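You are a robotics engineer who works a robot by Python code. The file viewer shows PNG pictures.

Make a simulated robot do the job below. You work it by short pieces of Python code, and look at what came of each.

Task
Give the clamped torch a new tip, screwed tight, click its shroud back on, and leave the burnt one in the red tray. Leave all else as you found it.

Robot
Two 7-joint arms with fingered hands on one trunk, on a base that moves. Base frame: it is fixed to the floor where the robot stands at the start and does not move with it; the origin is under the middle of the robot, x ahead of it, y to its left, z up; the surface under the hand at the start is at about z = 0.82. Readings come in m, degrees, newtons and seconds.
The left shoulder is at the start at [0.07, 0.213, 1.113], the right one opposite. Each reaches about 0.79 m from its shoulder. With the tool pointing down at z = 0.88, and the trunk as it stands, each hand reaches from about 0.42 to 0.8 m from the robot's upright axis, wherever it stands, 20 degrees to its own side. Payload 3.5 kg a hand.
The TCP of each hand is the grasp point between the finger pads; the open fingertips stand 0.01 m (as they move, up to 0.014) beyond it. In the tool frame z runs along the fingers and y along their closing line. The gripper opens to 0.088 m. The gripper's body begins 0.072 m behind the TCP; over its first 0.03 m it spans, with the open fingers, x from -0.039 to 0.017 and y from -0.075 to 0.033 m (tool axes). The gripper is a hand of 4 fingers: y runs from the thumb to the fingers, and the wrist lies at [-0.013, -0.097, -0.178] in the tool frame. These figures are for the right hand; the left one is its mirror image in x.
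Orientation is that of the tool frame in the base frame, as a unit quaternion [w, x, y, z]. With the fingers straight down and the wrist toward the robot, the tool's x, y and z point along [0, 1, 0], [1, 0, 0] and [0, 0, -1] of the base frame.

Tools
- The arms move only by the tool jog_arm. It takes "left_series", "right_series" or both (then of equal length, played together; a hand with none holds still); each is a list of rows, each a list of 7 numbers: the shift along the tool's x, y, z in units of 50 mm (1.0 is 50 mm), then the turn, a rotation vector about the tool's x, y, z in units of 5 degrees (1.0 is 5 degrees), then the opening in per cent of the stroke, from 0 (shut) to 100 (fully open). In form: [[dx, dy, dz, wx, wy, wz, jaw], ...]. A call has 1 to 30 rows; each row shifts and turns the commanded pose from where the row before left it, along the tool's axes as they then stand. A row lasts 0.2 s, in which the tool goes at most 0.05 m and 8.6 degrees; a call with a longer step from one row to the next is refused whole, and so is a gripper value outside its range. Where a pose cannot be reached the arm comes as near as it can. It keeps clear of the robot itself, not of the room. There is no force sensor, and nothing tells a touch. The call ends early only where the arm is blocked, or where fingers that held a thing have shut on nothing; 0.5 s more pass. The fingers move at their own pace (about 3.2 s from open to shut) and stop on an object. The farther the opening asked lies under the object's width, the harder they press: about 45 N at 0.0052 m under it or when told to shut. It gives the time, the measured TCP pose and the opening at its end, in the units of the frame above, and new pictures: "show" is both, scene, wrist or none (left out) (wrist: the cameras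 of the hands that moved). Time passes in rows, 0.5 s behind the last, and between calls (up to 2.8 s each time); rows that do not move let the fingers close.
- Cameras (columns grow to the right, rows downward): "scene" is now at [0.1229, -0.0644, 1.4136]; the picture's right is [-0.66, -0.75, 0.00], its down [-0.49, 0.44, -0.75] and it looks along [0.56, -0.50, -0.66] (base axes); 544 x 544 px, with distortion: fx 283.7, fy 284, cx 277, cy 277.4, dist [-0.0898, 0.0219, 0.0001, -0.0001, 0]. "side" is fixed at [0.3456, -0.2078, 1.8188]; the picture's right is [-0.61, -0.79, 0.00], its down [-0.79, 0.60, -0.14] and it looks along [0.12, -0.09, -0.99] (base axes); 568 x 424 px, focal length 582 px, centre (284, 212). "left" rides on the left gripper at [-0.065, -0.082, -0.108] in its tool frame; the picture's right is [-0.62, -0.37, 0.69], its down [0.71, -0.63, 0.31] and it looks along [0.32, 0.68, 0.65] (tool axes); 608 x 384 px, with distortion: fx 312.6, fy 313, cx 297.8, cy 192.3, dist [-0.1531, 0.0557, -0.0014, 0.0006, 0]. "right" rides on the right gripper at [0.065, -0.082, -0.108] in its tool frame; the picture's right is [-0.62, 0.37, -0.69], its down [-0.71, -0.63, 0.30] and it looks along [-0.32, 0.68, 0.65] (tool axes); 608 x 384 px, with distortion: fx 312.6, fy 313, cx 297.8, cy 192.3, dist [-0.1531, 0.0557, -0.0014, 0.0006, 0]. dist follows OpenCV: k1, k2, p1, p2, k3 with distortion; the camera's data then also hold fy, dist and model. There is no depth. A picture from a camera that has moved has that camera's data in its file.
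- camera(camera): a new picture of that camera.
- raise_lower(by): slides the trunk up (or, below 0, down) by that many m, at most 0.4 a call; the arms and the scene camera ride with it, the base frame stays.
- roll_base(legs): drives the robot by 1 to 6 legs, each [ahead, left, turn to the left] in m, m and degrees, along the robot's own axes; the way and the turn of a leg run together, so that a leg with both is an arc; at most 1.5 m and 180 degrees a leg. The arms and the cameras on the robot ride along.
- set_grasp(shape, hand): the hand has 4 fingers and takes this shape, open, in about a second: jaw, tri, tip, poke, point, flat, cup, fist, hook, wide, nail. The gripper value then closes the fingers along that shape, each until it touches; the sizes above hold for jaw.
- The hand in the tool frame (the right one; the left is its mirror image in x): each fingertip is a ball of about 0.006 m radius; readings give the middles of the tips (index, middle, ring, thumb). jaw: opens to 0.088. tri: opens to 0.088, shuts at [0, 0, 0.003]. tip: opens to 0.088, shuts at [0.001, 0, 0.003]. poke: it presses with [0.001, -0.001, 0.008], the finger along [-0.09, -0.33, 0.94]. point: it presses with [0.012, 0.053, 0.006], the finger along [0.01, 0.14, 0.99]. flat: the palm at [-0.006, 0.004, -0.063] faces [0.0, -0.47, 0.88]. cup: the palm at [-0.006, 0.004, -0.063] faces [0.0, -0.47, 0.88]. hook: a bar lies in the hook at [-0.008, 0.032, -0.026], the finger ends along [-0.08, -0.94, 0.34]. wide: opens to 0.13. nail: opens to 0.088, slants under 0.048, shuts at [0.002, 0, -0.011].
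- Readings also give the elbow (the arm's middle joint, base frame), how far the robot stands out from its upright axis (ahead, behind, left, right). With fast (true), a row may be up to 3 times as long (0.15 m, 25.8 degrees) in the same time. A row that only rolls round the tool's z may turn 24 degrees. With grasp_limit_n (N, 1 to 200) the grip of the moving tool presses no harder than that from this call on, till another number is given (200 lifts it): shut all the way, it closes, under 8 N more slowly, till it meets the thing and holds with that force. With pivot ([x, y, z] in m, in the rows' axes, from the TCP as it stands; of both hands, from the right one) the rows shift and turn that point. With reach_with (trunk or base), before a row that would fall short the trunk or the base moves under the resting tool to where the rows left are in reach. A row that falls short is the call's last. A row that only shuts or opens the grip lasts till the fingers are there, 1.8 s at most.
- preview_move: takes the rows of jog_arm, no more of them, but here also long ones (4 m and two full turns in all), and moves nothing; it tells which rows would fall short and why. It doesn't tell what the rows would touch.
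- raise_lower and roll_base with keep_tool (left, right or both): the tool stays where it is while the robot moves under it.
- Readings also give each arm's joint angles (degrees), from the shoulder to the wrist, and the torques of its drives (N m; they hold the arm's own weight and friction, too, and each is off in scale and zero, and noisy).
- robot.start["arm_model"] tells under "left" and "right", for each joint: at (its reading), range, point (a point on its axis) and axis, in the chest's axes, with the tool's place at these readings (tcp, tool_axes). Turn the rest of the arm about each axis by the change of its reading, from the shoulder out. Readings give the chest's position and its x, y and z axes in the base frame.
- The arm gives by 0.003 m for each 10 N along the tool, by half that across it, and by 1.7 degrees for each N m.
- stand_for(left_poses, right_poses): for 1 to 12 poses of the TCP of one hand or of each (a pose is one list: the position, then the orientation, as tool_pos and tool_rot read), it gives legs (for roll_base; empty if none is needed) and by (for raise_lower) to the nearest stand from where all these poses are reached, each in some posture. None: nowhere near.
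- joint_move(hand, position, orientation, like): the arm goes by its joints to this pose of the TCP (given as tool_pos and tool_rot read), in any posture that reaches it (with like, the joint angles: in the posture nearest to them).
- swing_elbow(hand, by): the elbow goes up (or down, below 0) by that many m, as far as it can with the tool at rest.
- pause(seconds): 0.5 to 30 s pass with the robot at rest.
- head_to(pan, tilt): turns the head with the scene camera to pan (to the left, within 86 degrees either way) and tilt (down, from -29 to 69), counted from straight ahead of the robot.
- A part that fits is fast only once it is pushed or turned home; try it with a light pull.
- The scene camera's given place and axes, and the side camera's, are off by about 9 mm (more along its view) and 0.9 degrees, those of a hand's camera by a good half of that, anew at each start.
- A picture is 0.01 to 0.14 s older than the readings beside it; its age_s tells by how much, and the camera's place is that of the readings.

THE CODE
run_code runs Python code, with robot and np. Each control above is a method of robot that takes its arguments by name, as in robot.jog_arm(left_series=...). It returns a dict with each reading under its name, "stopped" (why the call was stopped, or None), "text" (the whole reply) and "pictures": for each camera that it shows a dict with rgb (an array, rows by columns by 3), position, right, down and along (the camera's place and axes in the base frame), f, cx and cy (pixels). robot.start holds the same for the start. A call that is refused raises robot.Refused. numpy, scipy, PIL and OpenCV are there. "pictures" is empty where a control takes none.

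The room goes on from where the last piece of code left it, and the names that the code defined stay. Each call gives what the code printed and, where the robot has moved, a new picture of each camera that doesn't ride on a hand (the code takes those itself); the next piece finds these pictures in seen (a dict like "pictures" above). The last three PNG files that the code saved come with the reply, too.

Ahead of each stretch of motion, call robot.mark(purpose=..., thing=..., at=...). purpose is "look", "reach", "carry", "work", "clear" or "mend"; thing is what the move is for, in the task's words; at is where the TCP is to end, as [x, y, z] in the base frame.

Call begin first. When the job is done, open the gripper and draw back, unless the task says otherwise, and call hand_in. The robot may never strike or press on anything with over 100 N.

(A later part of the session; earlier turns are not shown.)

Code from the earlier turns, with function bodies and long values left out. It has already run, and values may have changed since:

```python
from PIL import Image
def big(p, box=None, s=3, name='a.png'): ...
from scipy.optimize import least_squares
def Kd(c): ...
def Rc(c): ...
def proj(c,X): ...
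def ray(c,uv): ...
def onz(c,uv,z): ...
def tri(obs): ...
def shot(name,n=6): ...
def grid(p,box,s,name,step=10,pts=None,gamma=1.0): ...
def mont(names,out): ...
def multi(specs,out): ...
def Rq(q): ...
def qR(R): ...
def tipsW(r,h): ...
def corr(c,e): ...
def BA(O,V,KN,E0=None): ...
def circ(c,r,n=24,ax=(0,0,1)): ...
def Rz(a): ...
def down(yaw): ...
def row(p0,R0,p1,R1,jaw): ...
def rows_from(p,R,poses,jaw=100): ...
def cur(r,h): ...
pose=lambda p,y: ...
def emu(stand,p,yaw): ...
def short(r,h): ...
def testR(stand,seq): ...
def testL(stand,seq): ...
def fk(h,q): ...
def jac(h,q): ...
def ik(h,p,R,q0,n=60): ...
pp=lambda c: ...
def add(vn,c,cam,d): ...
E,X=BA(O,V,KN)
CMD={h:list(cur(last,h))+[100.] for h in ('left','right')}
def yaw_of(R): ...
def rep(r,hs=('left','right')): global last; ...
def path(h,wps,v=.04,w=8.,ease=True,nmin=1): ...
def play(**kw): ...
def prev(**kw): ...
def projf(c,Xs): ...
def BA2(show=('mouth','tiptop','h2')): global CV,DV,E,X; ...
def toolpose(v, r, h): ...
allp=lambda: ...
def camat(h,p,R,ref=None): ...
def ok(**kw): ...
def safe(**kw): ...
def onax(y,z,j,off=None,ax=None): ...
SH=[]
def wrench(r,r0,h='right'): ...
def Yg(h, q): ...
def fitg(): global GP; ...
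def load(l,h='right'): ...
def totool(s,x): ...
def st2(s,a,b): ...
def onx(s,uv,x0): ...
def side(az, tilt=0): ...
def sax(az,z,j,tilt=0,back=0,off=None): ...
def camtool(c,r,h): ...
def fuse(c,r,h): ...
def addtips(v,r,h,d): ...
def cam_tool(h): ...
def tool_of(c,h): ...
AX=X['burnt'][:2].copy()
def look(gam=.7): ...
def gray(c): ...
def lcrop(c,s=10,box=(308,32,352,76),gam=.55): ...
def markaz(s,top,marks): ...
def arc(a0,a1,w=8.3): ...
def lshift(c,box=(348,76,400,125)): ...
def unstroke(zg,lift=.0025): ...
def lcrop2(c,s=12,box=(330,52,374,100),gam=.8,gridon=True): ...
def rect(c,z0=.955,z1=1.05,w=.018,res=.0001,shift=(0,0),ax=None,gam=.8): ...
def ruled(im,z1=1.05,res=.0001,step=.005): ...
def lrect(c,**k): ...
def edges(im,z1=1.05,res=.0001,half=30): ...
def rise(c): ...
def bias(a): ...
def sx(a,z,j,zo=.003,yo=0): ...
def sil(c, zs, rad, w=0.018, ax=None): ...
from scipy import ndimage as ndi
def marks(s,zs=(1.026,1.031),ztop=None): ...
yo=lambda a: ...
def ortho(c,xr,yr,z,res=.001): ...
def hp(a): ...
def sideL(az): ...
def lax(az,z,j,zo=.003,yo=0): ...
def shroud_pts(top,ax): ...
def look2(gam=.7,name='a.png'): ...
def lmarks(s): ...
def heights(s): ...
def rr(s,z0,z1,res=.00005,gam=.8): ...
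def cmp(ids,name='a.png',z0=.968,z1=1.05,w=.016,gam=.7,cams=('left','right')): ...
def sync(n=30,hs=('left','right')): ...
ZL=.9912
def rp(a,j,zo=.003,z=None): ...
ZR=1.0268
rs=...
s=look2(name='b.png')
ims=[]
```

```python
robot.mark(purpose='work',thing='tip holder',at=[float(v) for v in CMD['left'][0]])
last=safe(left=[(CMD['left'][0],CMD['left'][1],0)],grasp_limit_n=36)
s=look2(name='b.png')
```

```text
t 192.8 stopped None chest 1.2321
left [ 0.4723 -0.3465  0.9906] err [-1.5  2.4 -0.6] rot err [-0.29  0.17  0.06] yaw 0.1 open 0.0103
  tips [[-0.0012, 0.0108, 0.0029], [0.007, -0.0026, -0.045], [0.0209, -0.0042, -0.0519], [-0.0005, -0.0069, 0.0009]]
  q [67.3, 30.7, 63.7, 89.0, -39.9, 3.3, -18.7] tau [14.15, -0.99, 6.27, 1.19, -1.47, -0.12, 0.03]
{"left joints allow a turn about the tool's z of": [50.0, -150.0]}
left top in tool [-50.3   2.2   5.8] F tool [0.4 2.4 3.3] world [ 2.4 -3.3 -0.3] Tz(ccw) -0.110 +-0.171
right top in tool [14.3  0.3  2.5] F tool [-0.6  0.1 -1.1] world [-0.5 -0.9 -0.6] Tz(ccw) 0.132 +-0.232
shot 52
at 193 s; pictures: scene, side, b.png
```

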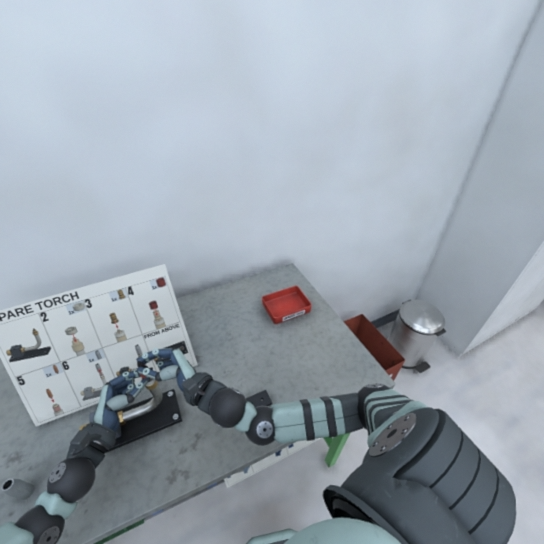

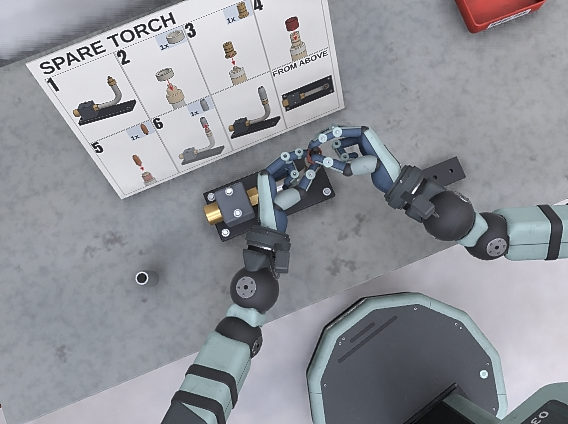

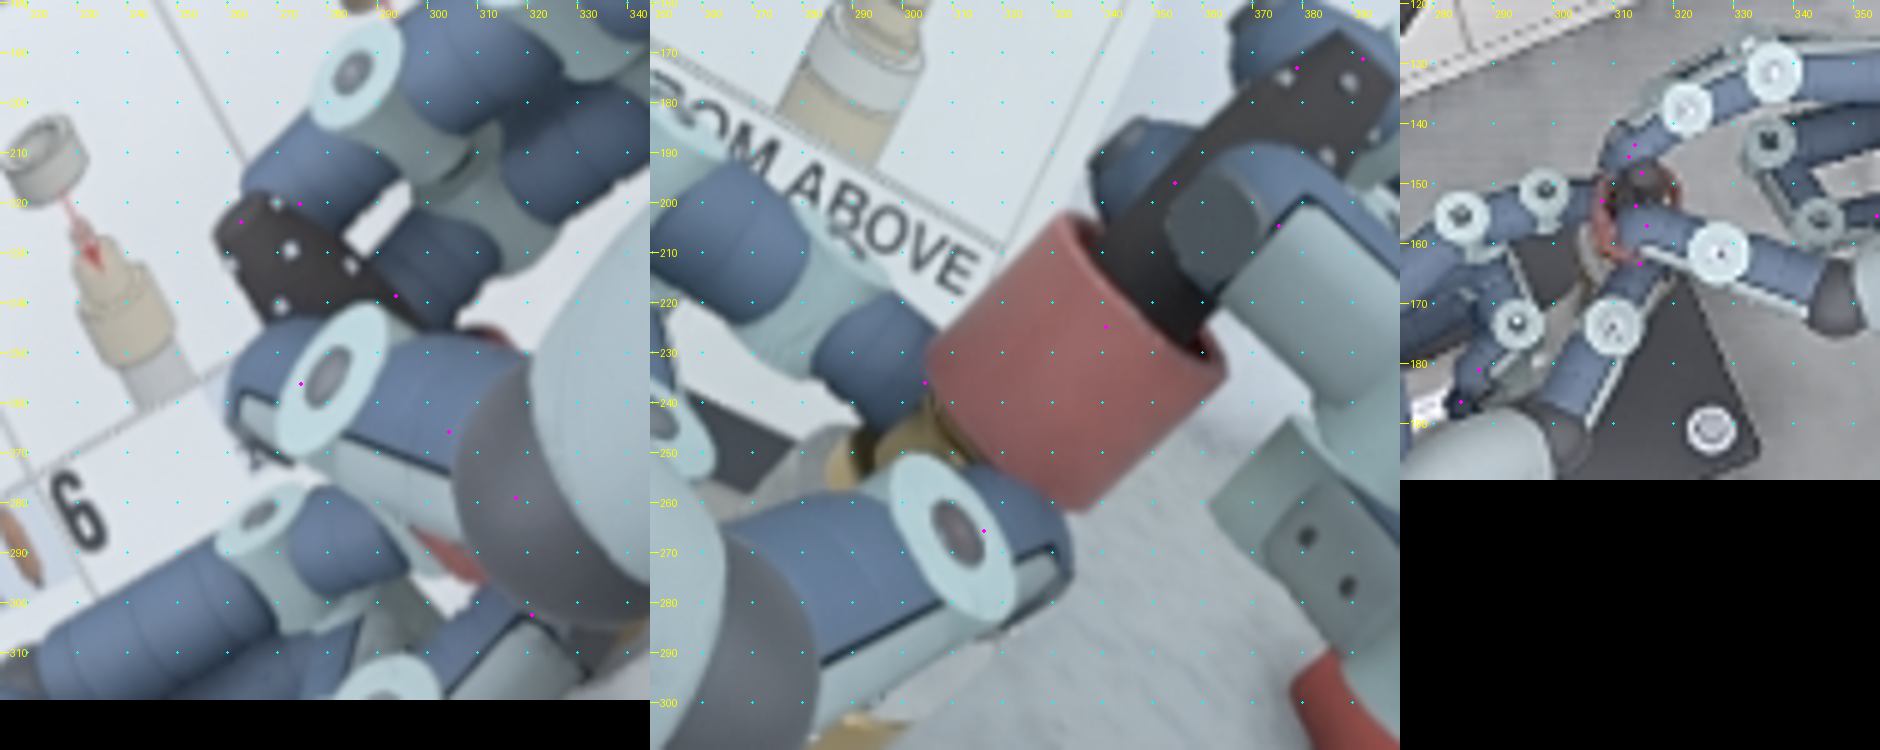

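```python
LZ=.0011; LY=.0006
robot.mark(purpose='mend',thing='tip holder',at=[float(v) for v in lax(-90,ZL,0,LZ,LY)[0]])
last=safe(left=[(CMD['left'][0],CMD['left'][1],17),lax(-90,ZL,17,LZ,LY),lax(-90,ZL,17,LZ,LY)],grasp_limit_n=32)
s=look2(name='b.png')
```

```text
t 194.5 stopped None chest 1.2313
left [ 0.474  -0.3514  0.9912] err [-0. -1.  0.] rot err [-0.29  0.17 -0.06] yaw -0.1 open 0.0132
  tips [[-0.0014, 0.0122, 0.003], [0.0075, -0.0031, -0.047], [0.0207, -0.0059, -0.0519], [0.0004, -0.0103, 0.0025]]
  q [67.3, 30.1, 63.8, 88.8, -39.8, 3.6, -18.6] tau [14.5, 1.84, 5.89, 0.55, -1.83, 0.21, 0.03]
{"left joints allow a turn about the tool's z of": [50.0, -150.0]}
left top in tool [-50.2   1.1   0.9] F tool [-0.1  0.9 -2.4] world [0.9 2.4 0. ] Tz(ccw) -0.006 +-0.171
right top in tool [14.3 -0.4  2.3] F tool [ 0.1  0.3 -3.6] world [-1.8 -3.2  0.1] Tz(ccw) -0.071 +-0.233
shot 53
at 195 s; pictures: scene, side, b.png
```

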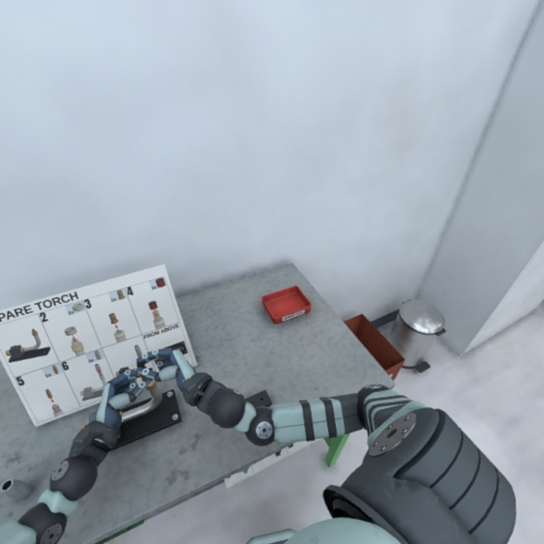

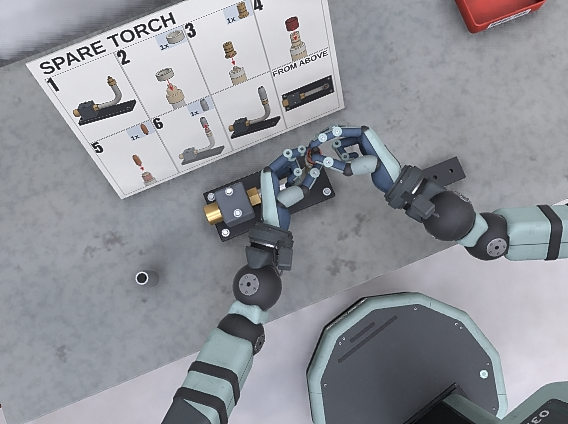

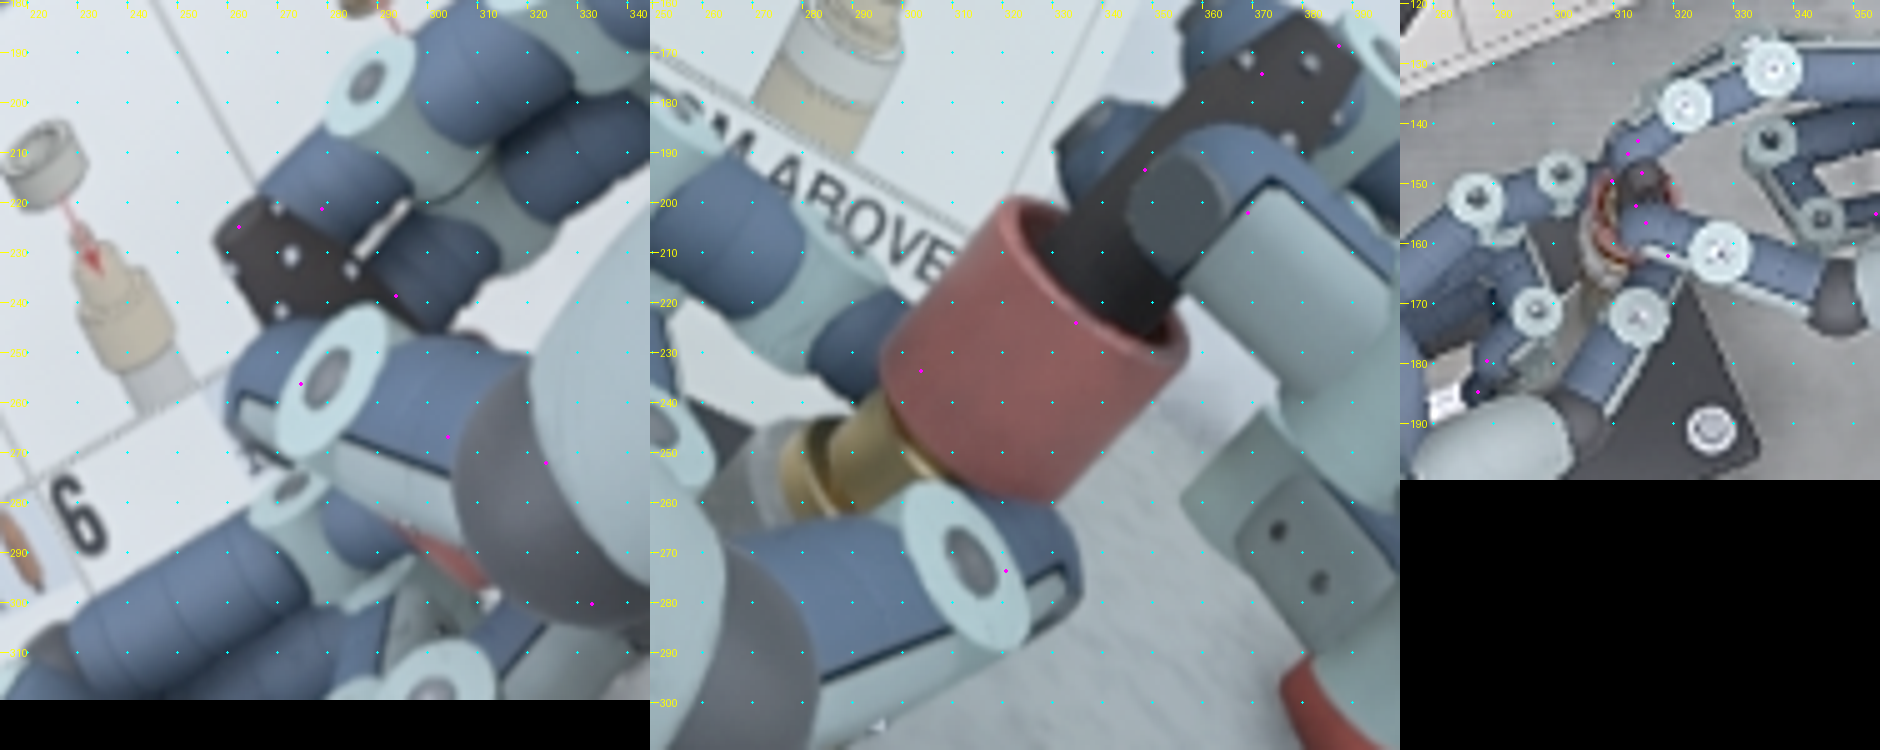

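```python
LZ=.0029; LY=.0008
robot.mark(purpose='work',thing='tip holder',at=[float(v) for v in lax(-90,ZL,0,LZ,LY)[0]])
last=safe(left=[lax(-90,ZL,17,LZ,LY),lax(-90,ZL,17,LZ,LY),lax(-90,ZL,0,LZ,LY)],grasp_limit_n=32)
s=look2(name='b.png')
```

```text
t 196.0 stopped None chest 1.233
left [ 0.4731 -0.3462  0.9912] err [-0.7  2.4  0. ] rot err [-0.29  0.17  0.06] yaw 0.1 open 0.0114
  tips [[-0.0012, 0.0102, 0.0016], [0.0075, -0.0031, -0.047], [0.0213, -0.0052, -0.053], [-0.0003, -0.008, 0.0016]]
  q [67.3, 30.7, 63.7, 88.9, -40.0, 3.3, -18.6] tau [14.27, -0.27, 6.17, 0.72, -1.44, 0.1, 0.03]
{"left joints allow a turn about the tool's z of": [50.0, -150.0]}
left top in tool [-50.8   1.5   5.6] F tool [0.8 3.2 2.5] world [ 3.3 -2.5 -0.8] Tz(ccw) -0.143 +-0.171
right top in tool [14.4  0.7  1.7] F tool [ 0.8  0.1 -2.1] world [-1.1 -1.7  0.8] Tz(ccw) 0.086 +-0.233
shot 54
at 196 s; pictures: scene, side, b.png
```

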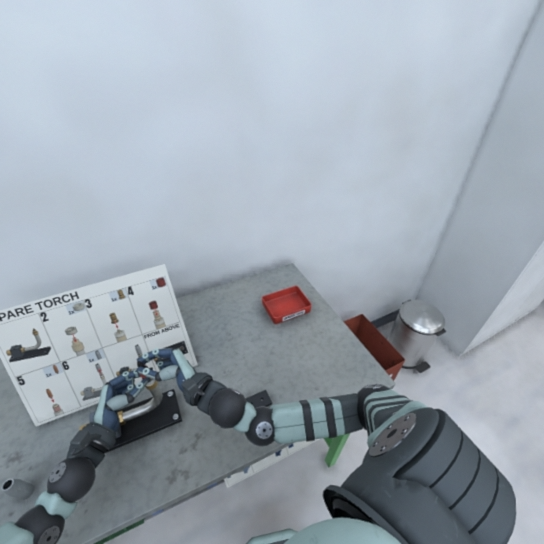

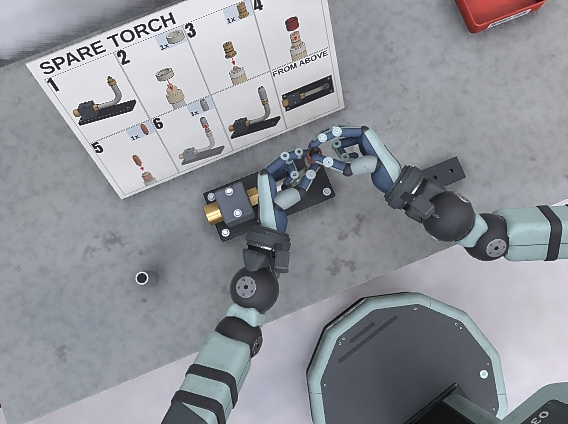

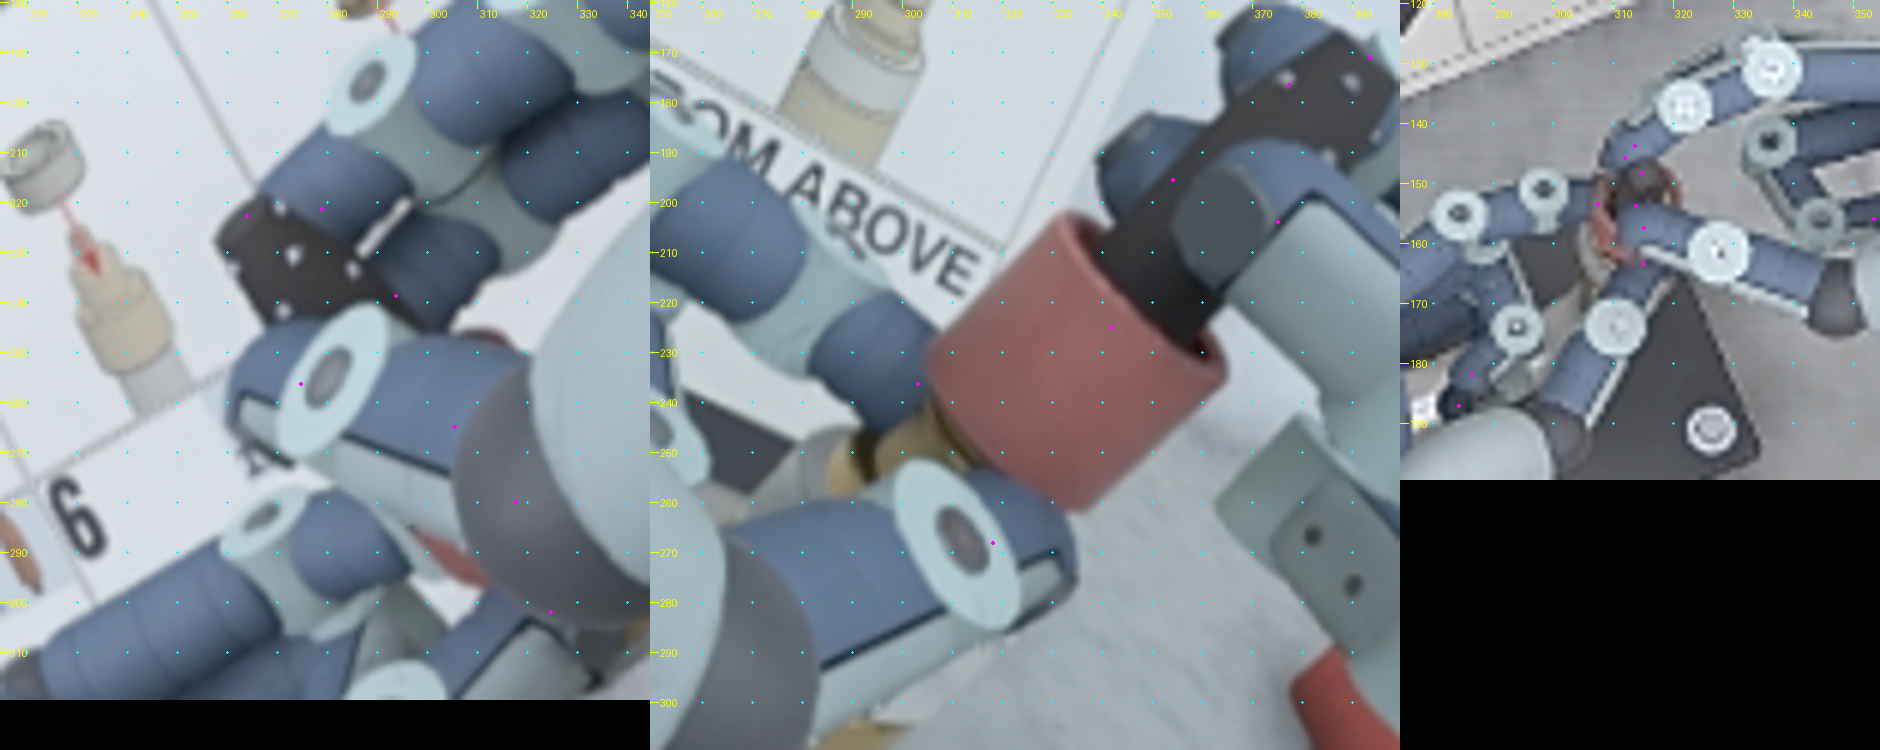

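```python
LZ=.0021; LY=.0006
robot.mark(purpose='mend',thing='tip holder',at=[float(v) for v in lax(-90,ZL,0,LZ,LY)[0]])
last=safe(left=[(CMD['left'][0],CMD['left'][1],19.5),lax(-90,ZL,19.5,LZ,LY)],grasp_limit_n=32)
s=look2(name='b.png')
```

```text
t 197.3 stopped None chest 1.2334
left [ 0.4735 -0.3492  0.9911] err [-0.5  0.2 -0.1] rot err [-0.4   0.06  0.06] yaw 0.1 open 0.0172
  tips [[-0.0006, 0.0146, 0.0033], [0.0075, -0.004, -0.0423], [0.0208, -0.0056, -0.0486], [0.0002, -0.013, 0.0015]]
  q [67.3, 30.5, 63.7, 88.8, -39.9, 3.4, -18.6] tau [13.78, -0.48, 5.59, 0.9, -1.44, -0.11, 0.02]
{"left joints allow a turn about the tool's z of": [50.0, -150.0]}
left top in tool [-50.7   0.6   3.6] F tool [0.7 0.9 1.3] world [ 0.9 -1.3 -0.7] Tz(ccw) -0.042 +-0.171
right top in tool [14.5  0.4  1.9] F tool [ 0.6  0.5 -3.1] world [-1.3 -2.8  0.6] Tz(ccw) -0.011 +-0.233
shot 55
at 197 s; pictures: scene, side, b.png
```

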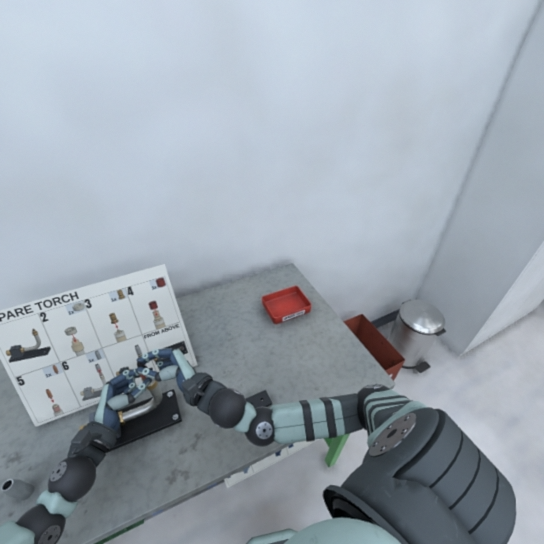

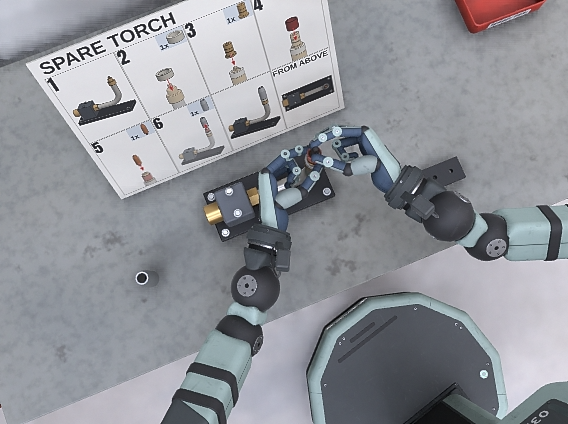

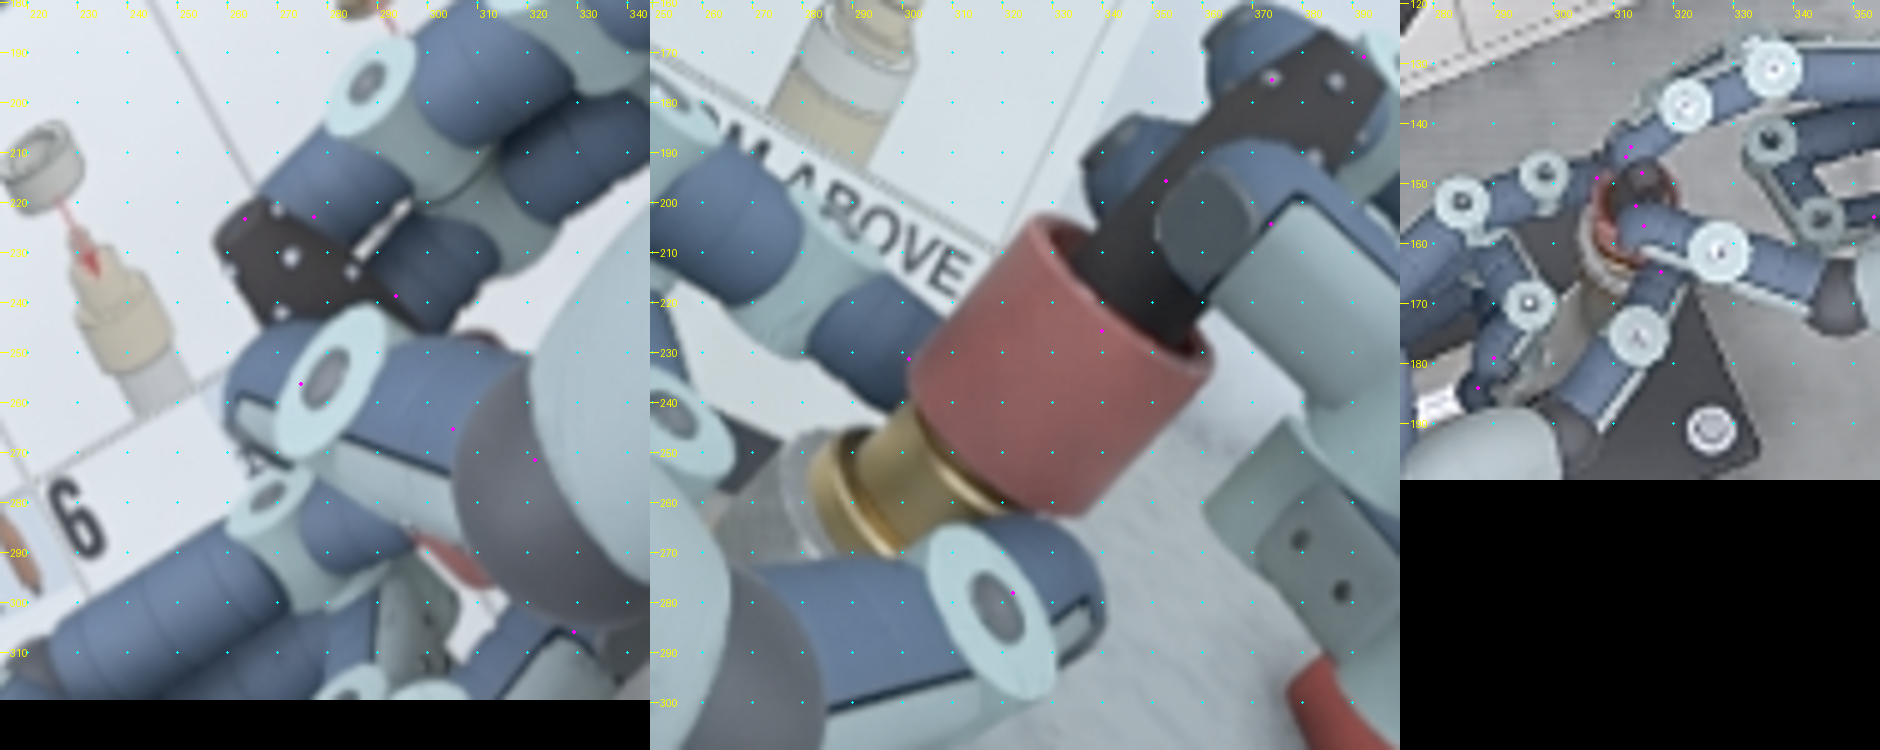

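```python
def reg(a,b,box,x0=(0,0)):
    A=ndi.gaussian_filter(a.mean(2),.8);B=ndi.gaussian_filter(b.mean(2),.8)
    yy,xx=np.mgrid[box[1]:box[3],box[0]:box[2]]; t=A[yy,xx]; t=(t-t.mean())/t.std()
    Bs=ndi.spline_filter(B)
    def f(x):
        w=ndi.map_coordinates(Bs,[yy+x[1],xx+x[0]],prefilter=False); return ((w-w.mean())/w.std()-t).ravel()
    best=min([(np.sum(f((i,j))**2),i,j) for i in range(-8,9,2) for j in range(-8,9,2)])
    s_=least_squares(f,best[1:],diff_step=None,loss='soft_l1',f_scale=.3,x_scale=1); return s_.x
ref=SH[44]['side']['rgbf']; cs_=CV['side']; u0=np.array([266.,235])
for i in (42,43,44,45,47,48,49,50,51,52,53,54,55):
    d=reg(ref,SH[i]['side']['rgbf'],(252,215,284,262))
    dw=onz(cs_,u0+d,1.03)-onz(cs_,u0,1.03)
    p_=cur(SH[i]['r'],'left')[0]
    print(i,'axis in tool rel 44: y %.2f z %.2f'%(-dw[0]*1000,dw[1]*1000),' reading y %.1f z %.1f'%((AX[0]-p_[0])*1000,(p_[1]-AX[1])*1000))
```

```text
42 axis in tool rel 44: y -0.03 z -0.13  reading y -1.3 z 2.1
43 axis in tool rel 44: y 0.03 z 0.14  reading y -1.2 z 2.4
44 axis in tool rel 44: y -0.00 z 0.00  reading y -1.3 z 2.3
45 axis in tool rel 44: y 0.15 z -2.91  reading y 0.6 z -1.3
47 axis in tool rel 44: y 1.98 z 1.24  reading y 1.9 z 3.6
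48 axis in tool rel 44: y 1.31 z 3.11  reading y 1.1 z 4.4
49 axis in tool rel 44: y 1.85 z 1.19  reading y 0.6 z 3.5
50 axis in tool rel 44: y 1.97 z 0.11  reading y 2.2 z 2.2
51 axis in tool rel 44: y 1.96 z 0.82  reading y 0.9 z 2.9
52 axis in tool rel 44: y 2.85 z 2.74  reading y 2.3 z 5.0
53 axis in tool rel 44: y 2.11 z -2.53  reading y 0.6 z 0.1
54 axis in tool rel 44: y 2.59 z 2.65  reading y 1.5 z 5.3
55 axis in tool rel 44: y 1.90 z 0.53  reading y 1.1 z 2.3
at 197 s; pictures: none, as the robot has not moved
```

```python
def lrel(i=-1):
    d=reg(ref,SH[i]['side']['rgbf'],(252,215,284,262)); dw=onz(cs_,u0+d,1.03)-onz(cs_,u0,1.03); print('left rel 44: y %.2f z %.2f'%(-dw[0]*1000,dw[1]*1000))
LZ=.0015; LY=.0001
robot.mark(purpose='work',thing='tip holder',at=[float(v) for v in lax(-90,ZL,0,LZ,LY)[0]])
last=safe(left=[lax(-90,ZL,19.5,LZ,LY),lax(-90,ZL,0,LZ,LY)],grasp_limit_n=20)
s=look2(name='b.png'); lrel()
```

```text
t 198.2 stopped None chest 1.2319
left [ 0.4732 -0.3469  0.9905] err [-1.3  3.1 -0.7] rot err [-0.29  0.17  0.06] yaw 0.1 open 0.0135
  tips [[-0.0021, 0.011, 0.0025], [0.0073, -0.0034, -0.0483], [0.0205, -0.0047, -0.0533], [-0.0013, -0.01, 0.0017]]
  q [67.3, 30.5, 63.7, 88.7, -39.8, 3.3, -18.5] tau [14.52, -0.96, 6.59, 1.41, -1.59, -0.06, 0.03]
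{"left joints allow a turn about the tool's z of": [50.0, -150.0]}
left top in tool [-50.8   0.9   5. ] F tool [-0.1  2.6  3.7] world [ 2.6 -3.7  0.1] Tz(ccw) -0.017 +-0.171
right top in tool [14.5  0.5  1.7] F tool [ 0.8  0.4 -2.4] world [-1.1 -2.2  0.8] Tz(ccw) 0.309 +-0.233
shot 56
left rel 44: y 1.61 z 1.71
at 198 s; pictures: scene, side, b.png
```

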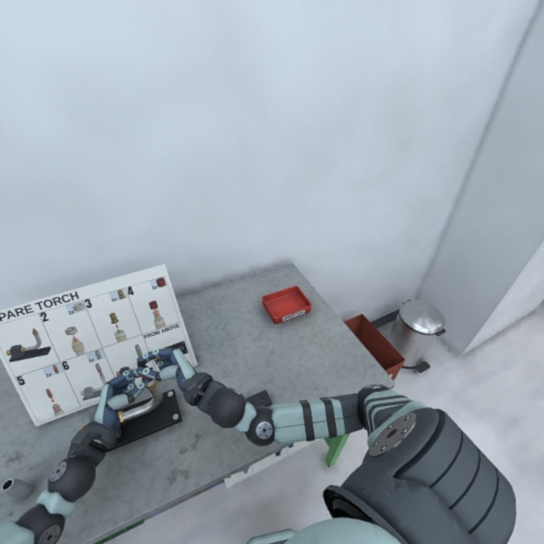

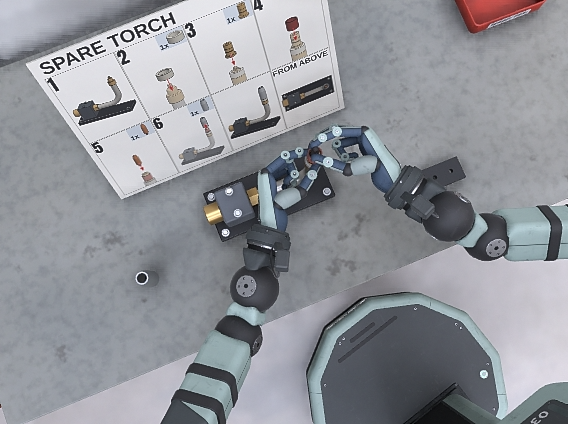

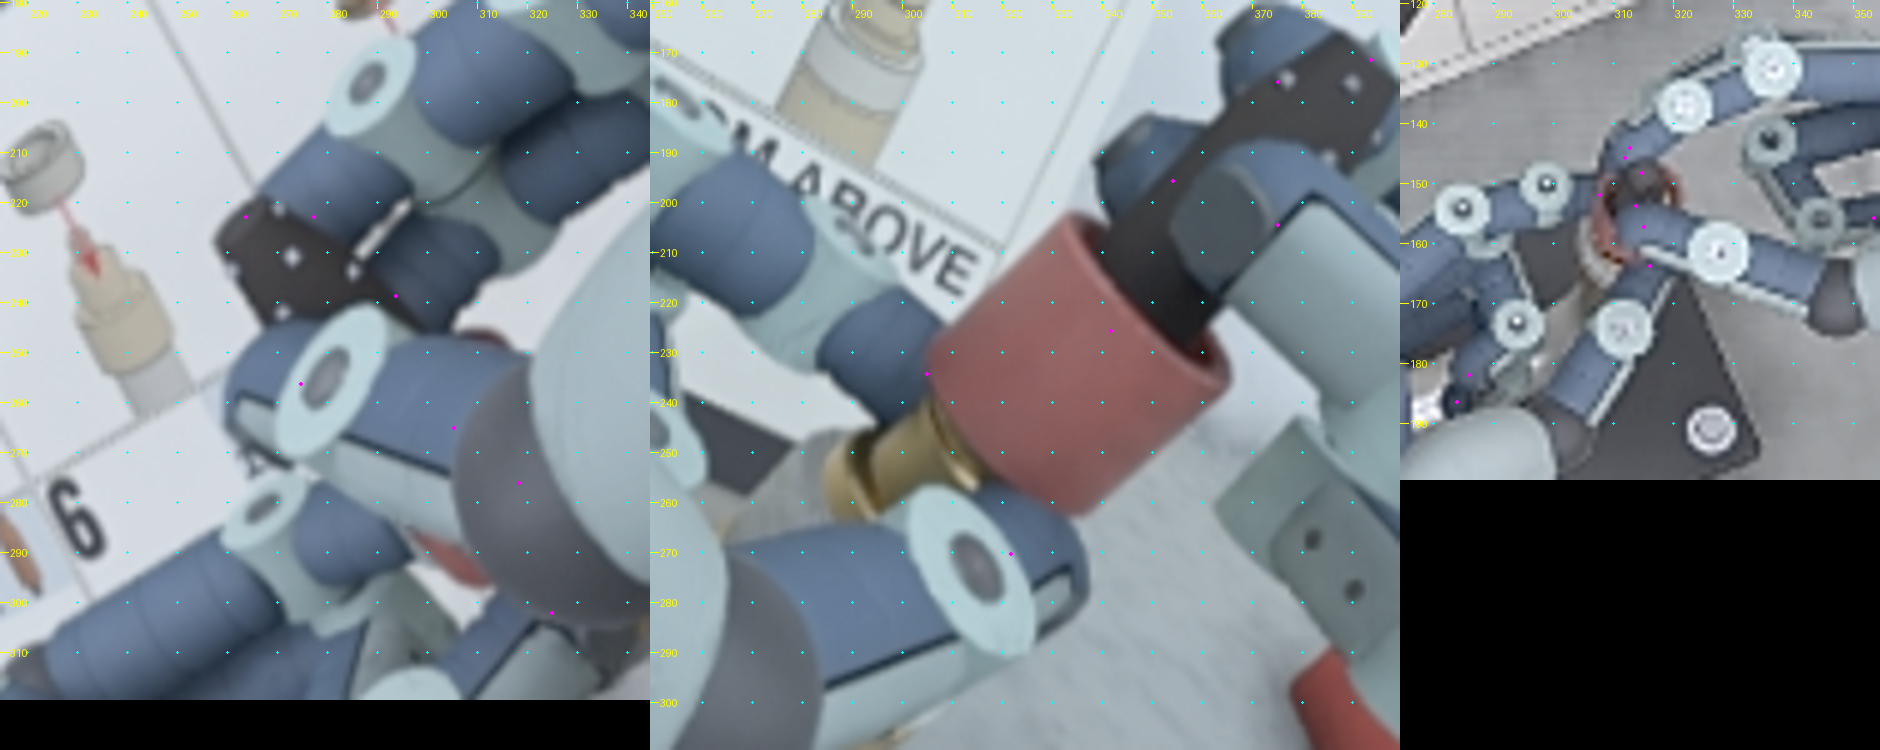

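```python
tg=sx(82,ZR,0,.0033,0)
robot.mark(purpose='work',thing='burnt tip',at=[float(v) for v in tg[0]])
last=safe(left=[lax(-90,ZL,0,LZ,LY)],grasp_limit_n=30)
last=safe(right=[sx(a,ZR,0,.0033,0) for a in arc(55,82,5.5)],grasp_limit_n=43)
s=look2(name='b.png'); lrel(); cmp([56,57]); print(lmarks(s),marks(s))
```

```text
t 198.8 stopped None chest 1.232
left [ 0.4732 -0.3464  0.9907] err [-1.3  3.6 -0.5] rot err [-0.4   0.17  0.06] yaw 0.1 open 0.0124
  tips [[-0.0004, 0.01, 0.0028], [0.0067, -0.0019, -0.0485], [0.0208, -0.004, -0.0553], [-0.0001, -0.0096, 0.0011]]
  q [67.3, 30.5, 63.7, 88.7, -39.9, 3.3, -18.5] tau [14.57, -1.56, 6.39, 1.32, -1.48, -0.11, -0.03]
{"left joints allow a turn about the tool's z of": [50.0, -150.0]}
t 200.4 stopped None chest 1.2323
right [ 0.4739 -0.3544  1.0276] err [-0.3  0.2  0.8] rot err [ 0.16 -0.18 -0.2 ] yaw -8.2 open 0.0048
  tips [[0.007, 0.0065, 0.0016], [-0.0067, 0.0083, 0.0037], [-0.0219, -0.0039, -0.0547], [0.0002, -0.0102, 0.001]]
  q [31.1, 47.8, 122.8, 104.8, -6.3, -1.7, -38.4] tau [8.66, 3.76, 4.84, 4.02, -0.71, -0.98, 0.07]
{"right joints allow a turn about the tool's z of": [130.0, -210.0]}
left top in tool [-51.   -0.1   6.1] F tool [0.6 2.5 6.2] world [ 2.6 -6.2 -0.6] Tz(ccw) 0.067 +-0.171
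right top in tool [12.8 -0.2  2.5] F tool [-0.3 -1.  -0.2] world [-1.  -0.1 -0.3] Tz(ccw) 0.586 +-0.204
shot 57
left rel 44: y 1.41 z 2.30
([(122, 1038.2), (153, 1032.5), (131, 1029.7)], 0.48, 13.84) ([(230, 1035.8), (216, 1028.4)], -1.14, 11.11)
at 200 s; pictures: scene, side, b.png, a.png
```

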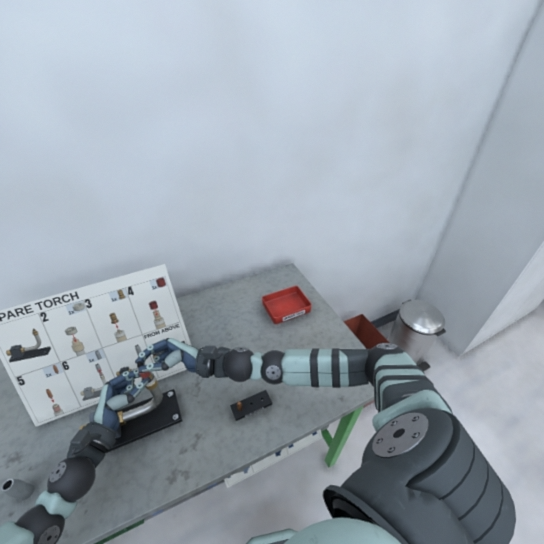

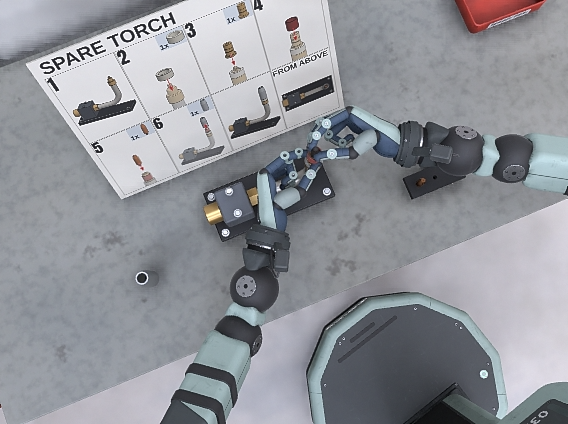

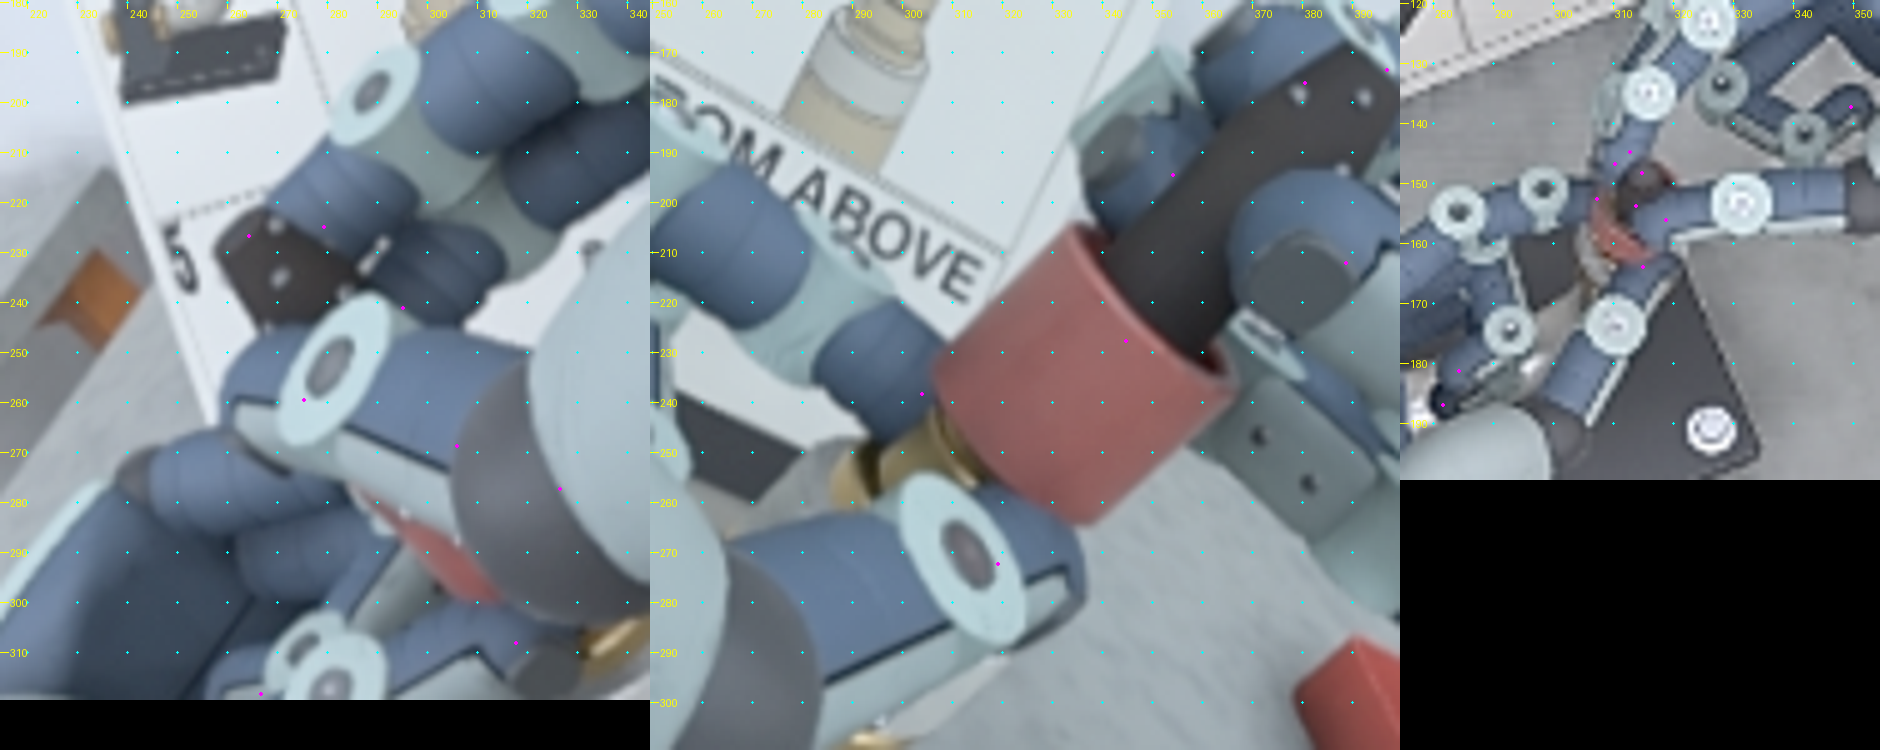

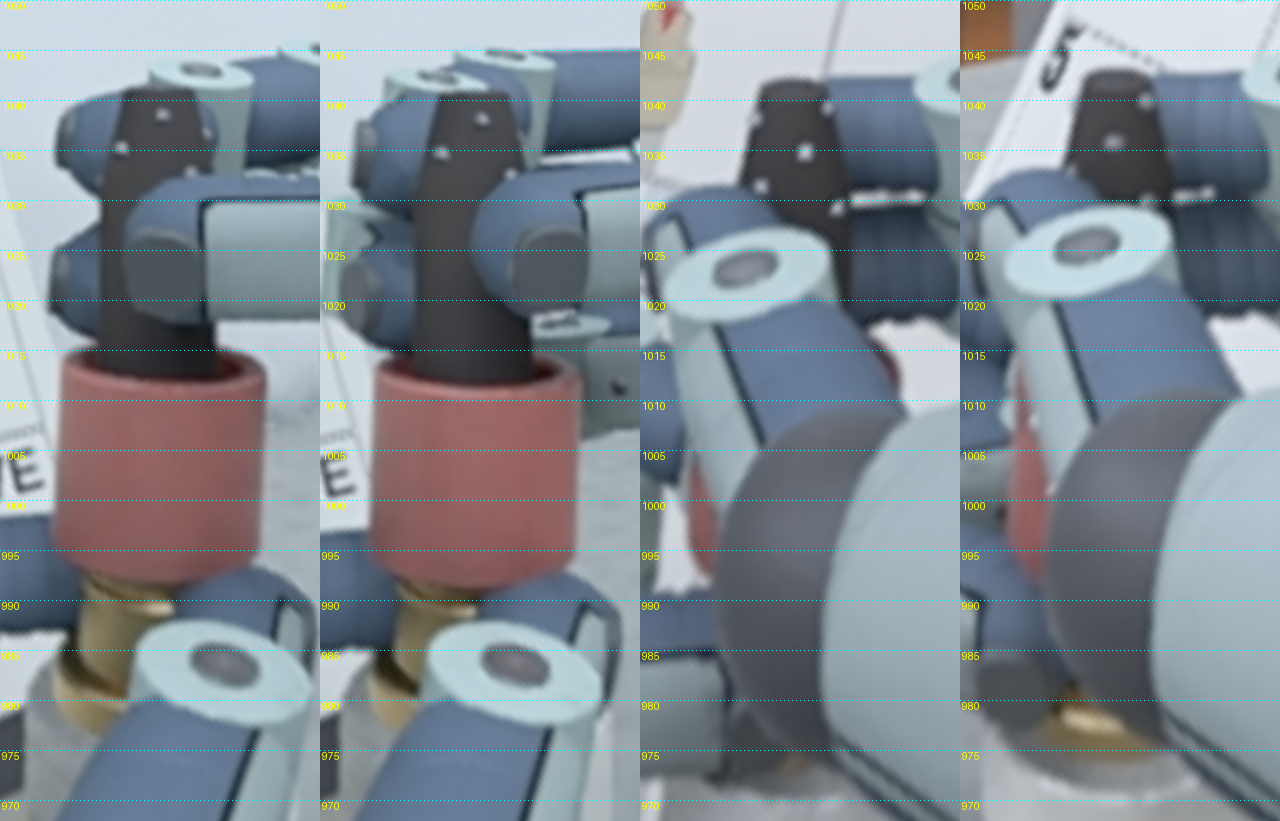

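```python
tg=sx(108,ZR,0,.0037,0)
robot.mark(purpose='work',thing='burnt tip',at=[float(v) for v in tg[0]])
last=safe(right=[sx(a,ZR,0,np.interp(a,[82,108],[.0033,.0037]),0) for a in arc(82,108,5.5)],grasp_limit_n=200)
s=look2(name='b.png'); lrel(); cmp([57,58]); print(lmarks(s),marks(s)); print(np.array(last['left_fingertips'])[[0,3]]*1000)
```

```text
t 201.8 stopped None chest 1.2312
right [ 0.4756 -0.352   1.0279] err [0.  2.4 1.1] rot err [ 0.09 -0.57 -0.17] yaw 17.8 open 0.0041
  tips [[0.007, 0.0065, 0.0016], [-0.007, 0.007, 0.0021], [-0.0219, -0.0039, -0.0547], [0.0002, -0.0102, 0.001]]
  q [47.1, 43.6, 117.9, 82.7, 14.0, -36.0, -36.6] tau [11.15, 5.04, 5.47, 2.08, -0.68, -0.8, -0.01]
{"right joints allow a turn about the tool's z of": [90.0, -50.0]}
left top in tool [-51.1  -0.2   6.6] F tool [0.7 2.4 6. ] world [ 2.5 -6.  -0.7] Tz(ccw) 0.082 +-0.171
right top in tool [13.4 -1.1  1.3] F tool [-1.3 -2.3 -3.6] world [-1.  -4.1 -1.3] Tz(ccw) 0.594 +-0.298
shot 58
left rel 44: y 1.47 z 2.59
([(138, 1038.3), (91, 1034.7), (166, 1032.7)], 0.66, 12.94) ([(245, 1035.2), (237, 1028.6), (300, 1027.4)], -0.46, 10.83)
[[ -0.7   9.    2. ]
 [  0.1 -10.    1.4]]
at 202 s; pictures: scene, side, b.png, a.png
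```

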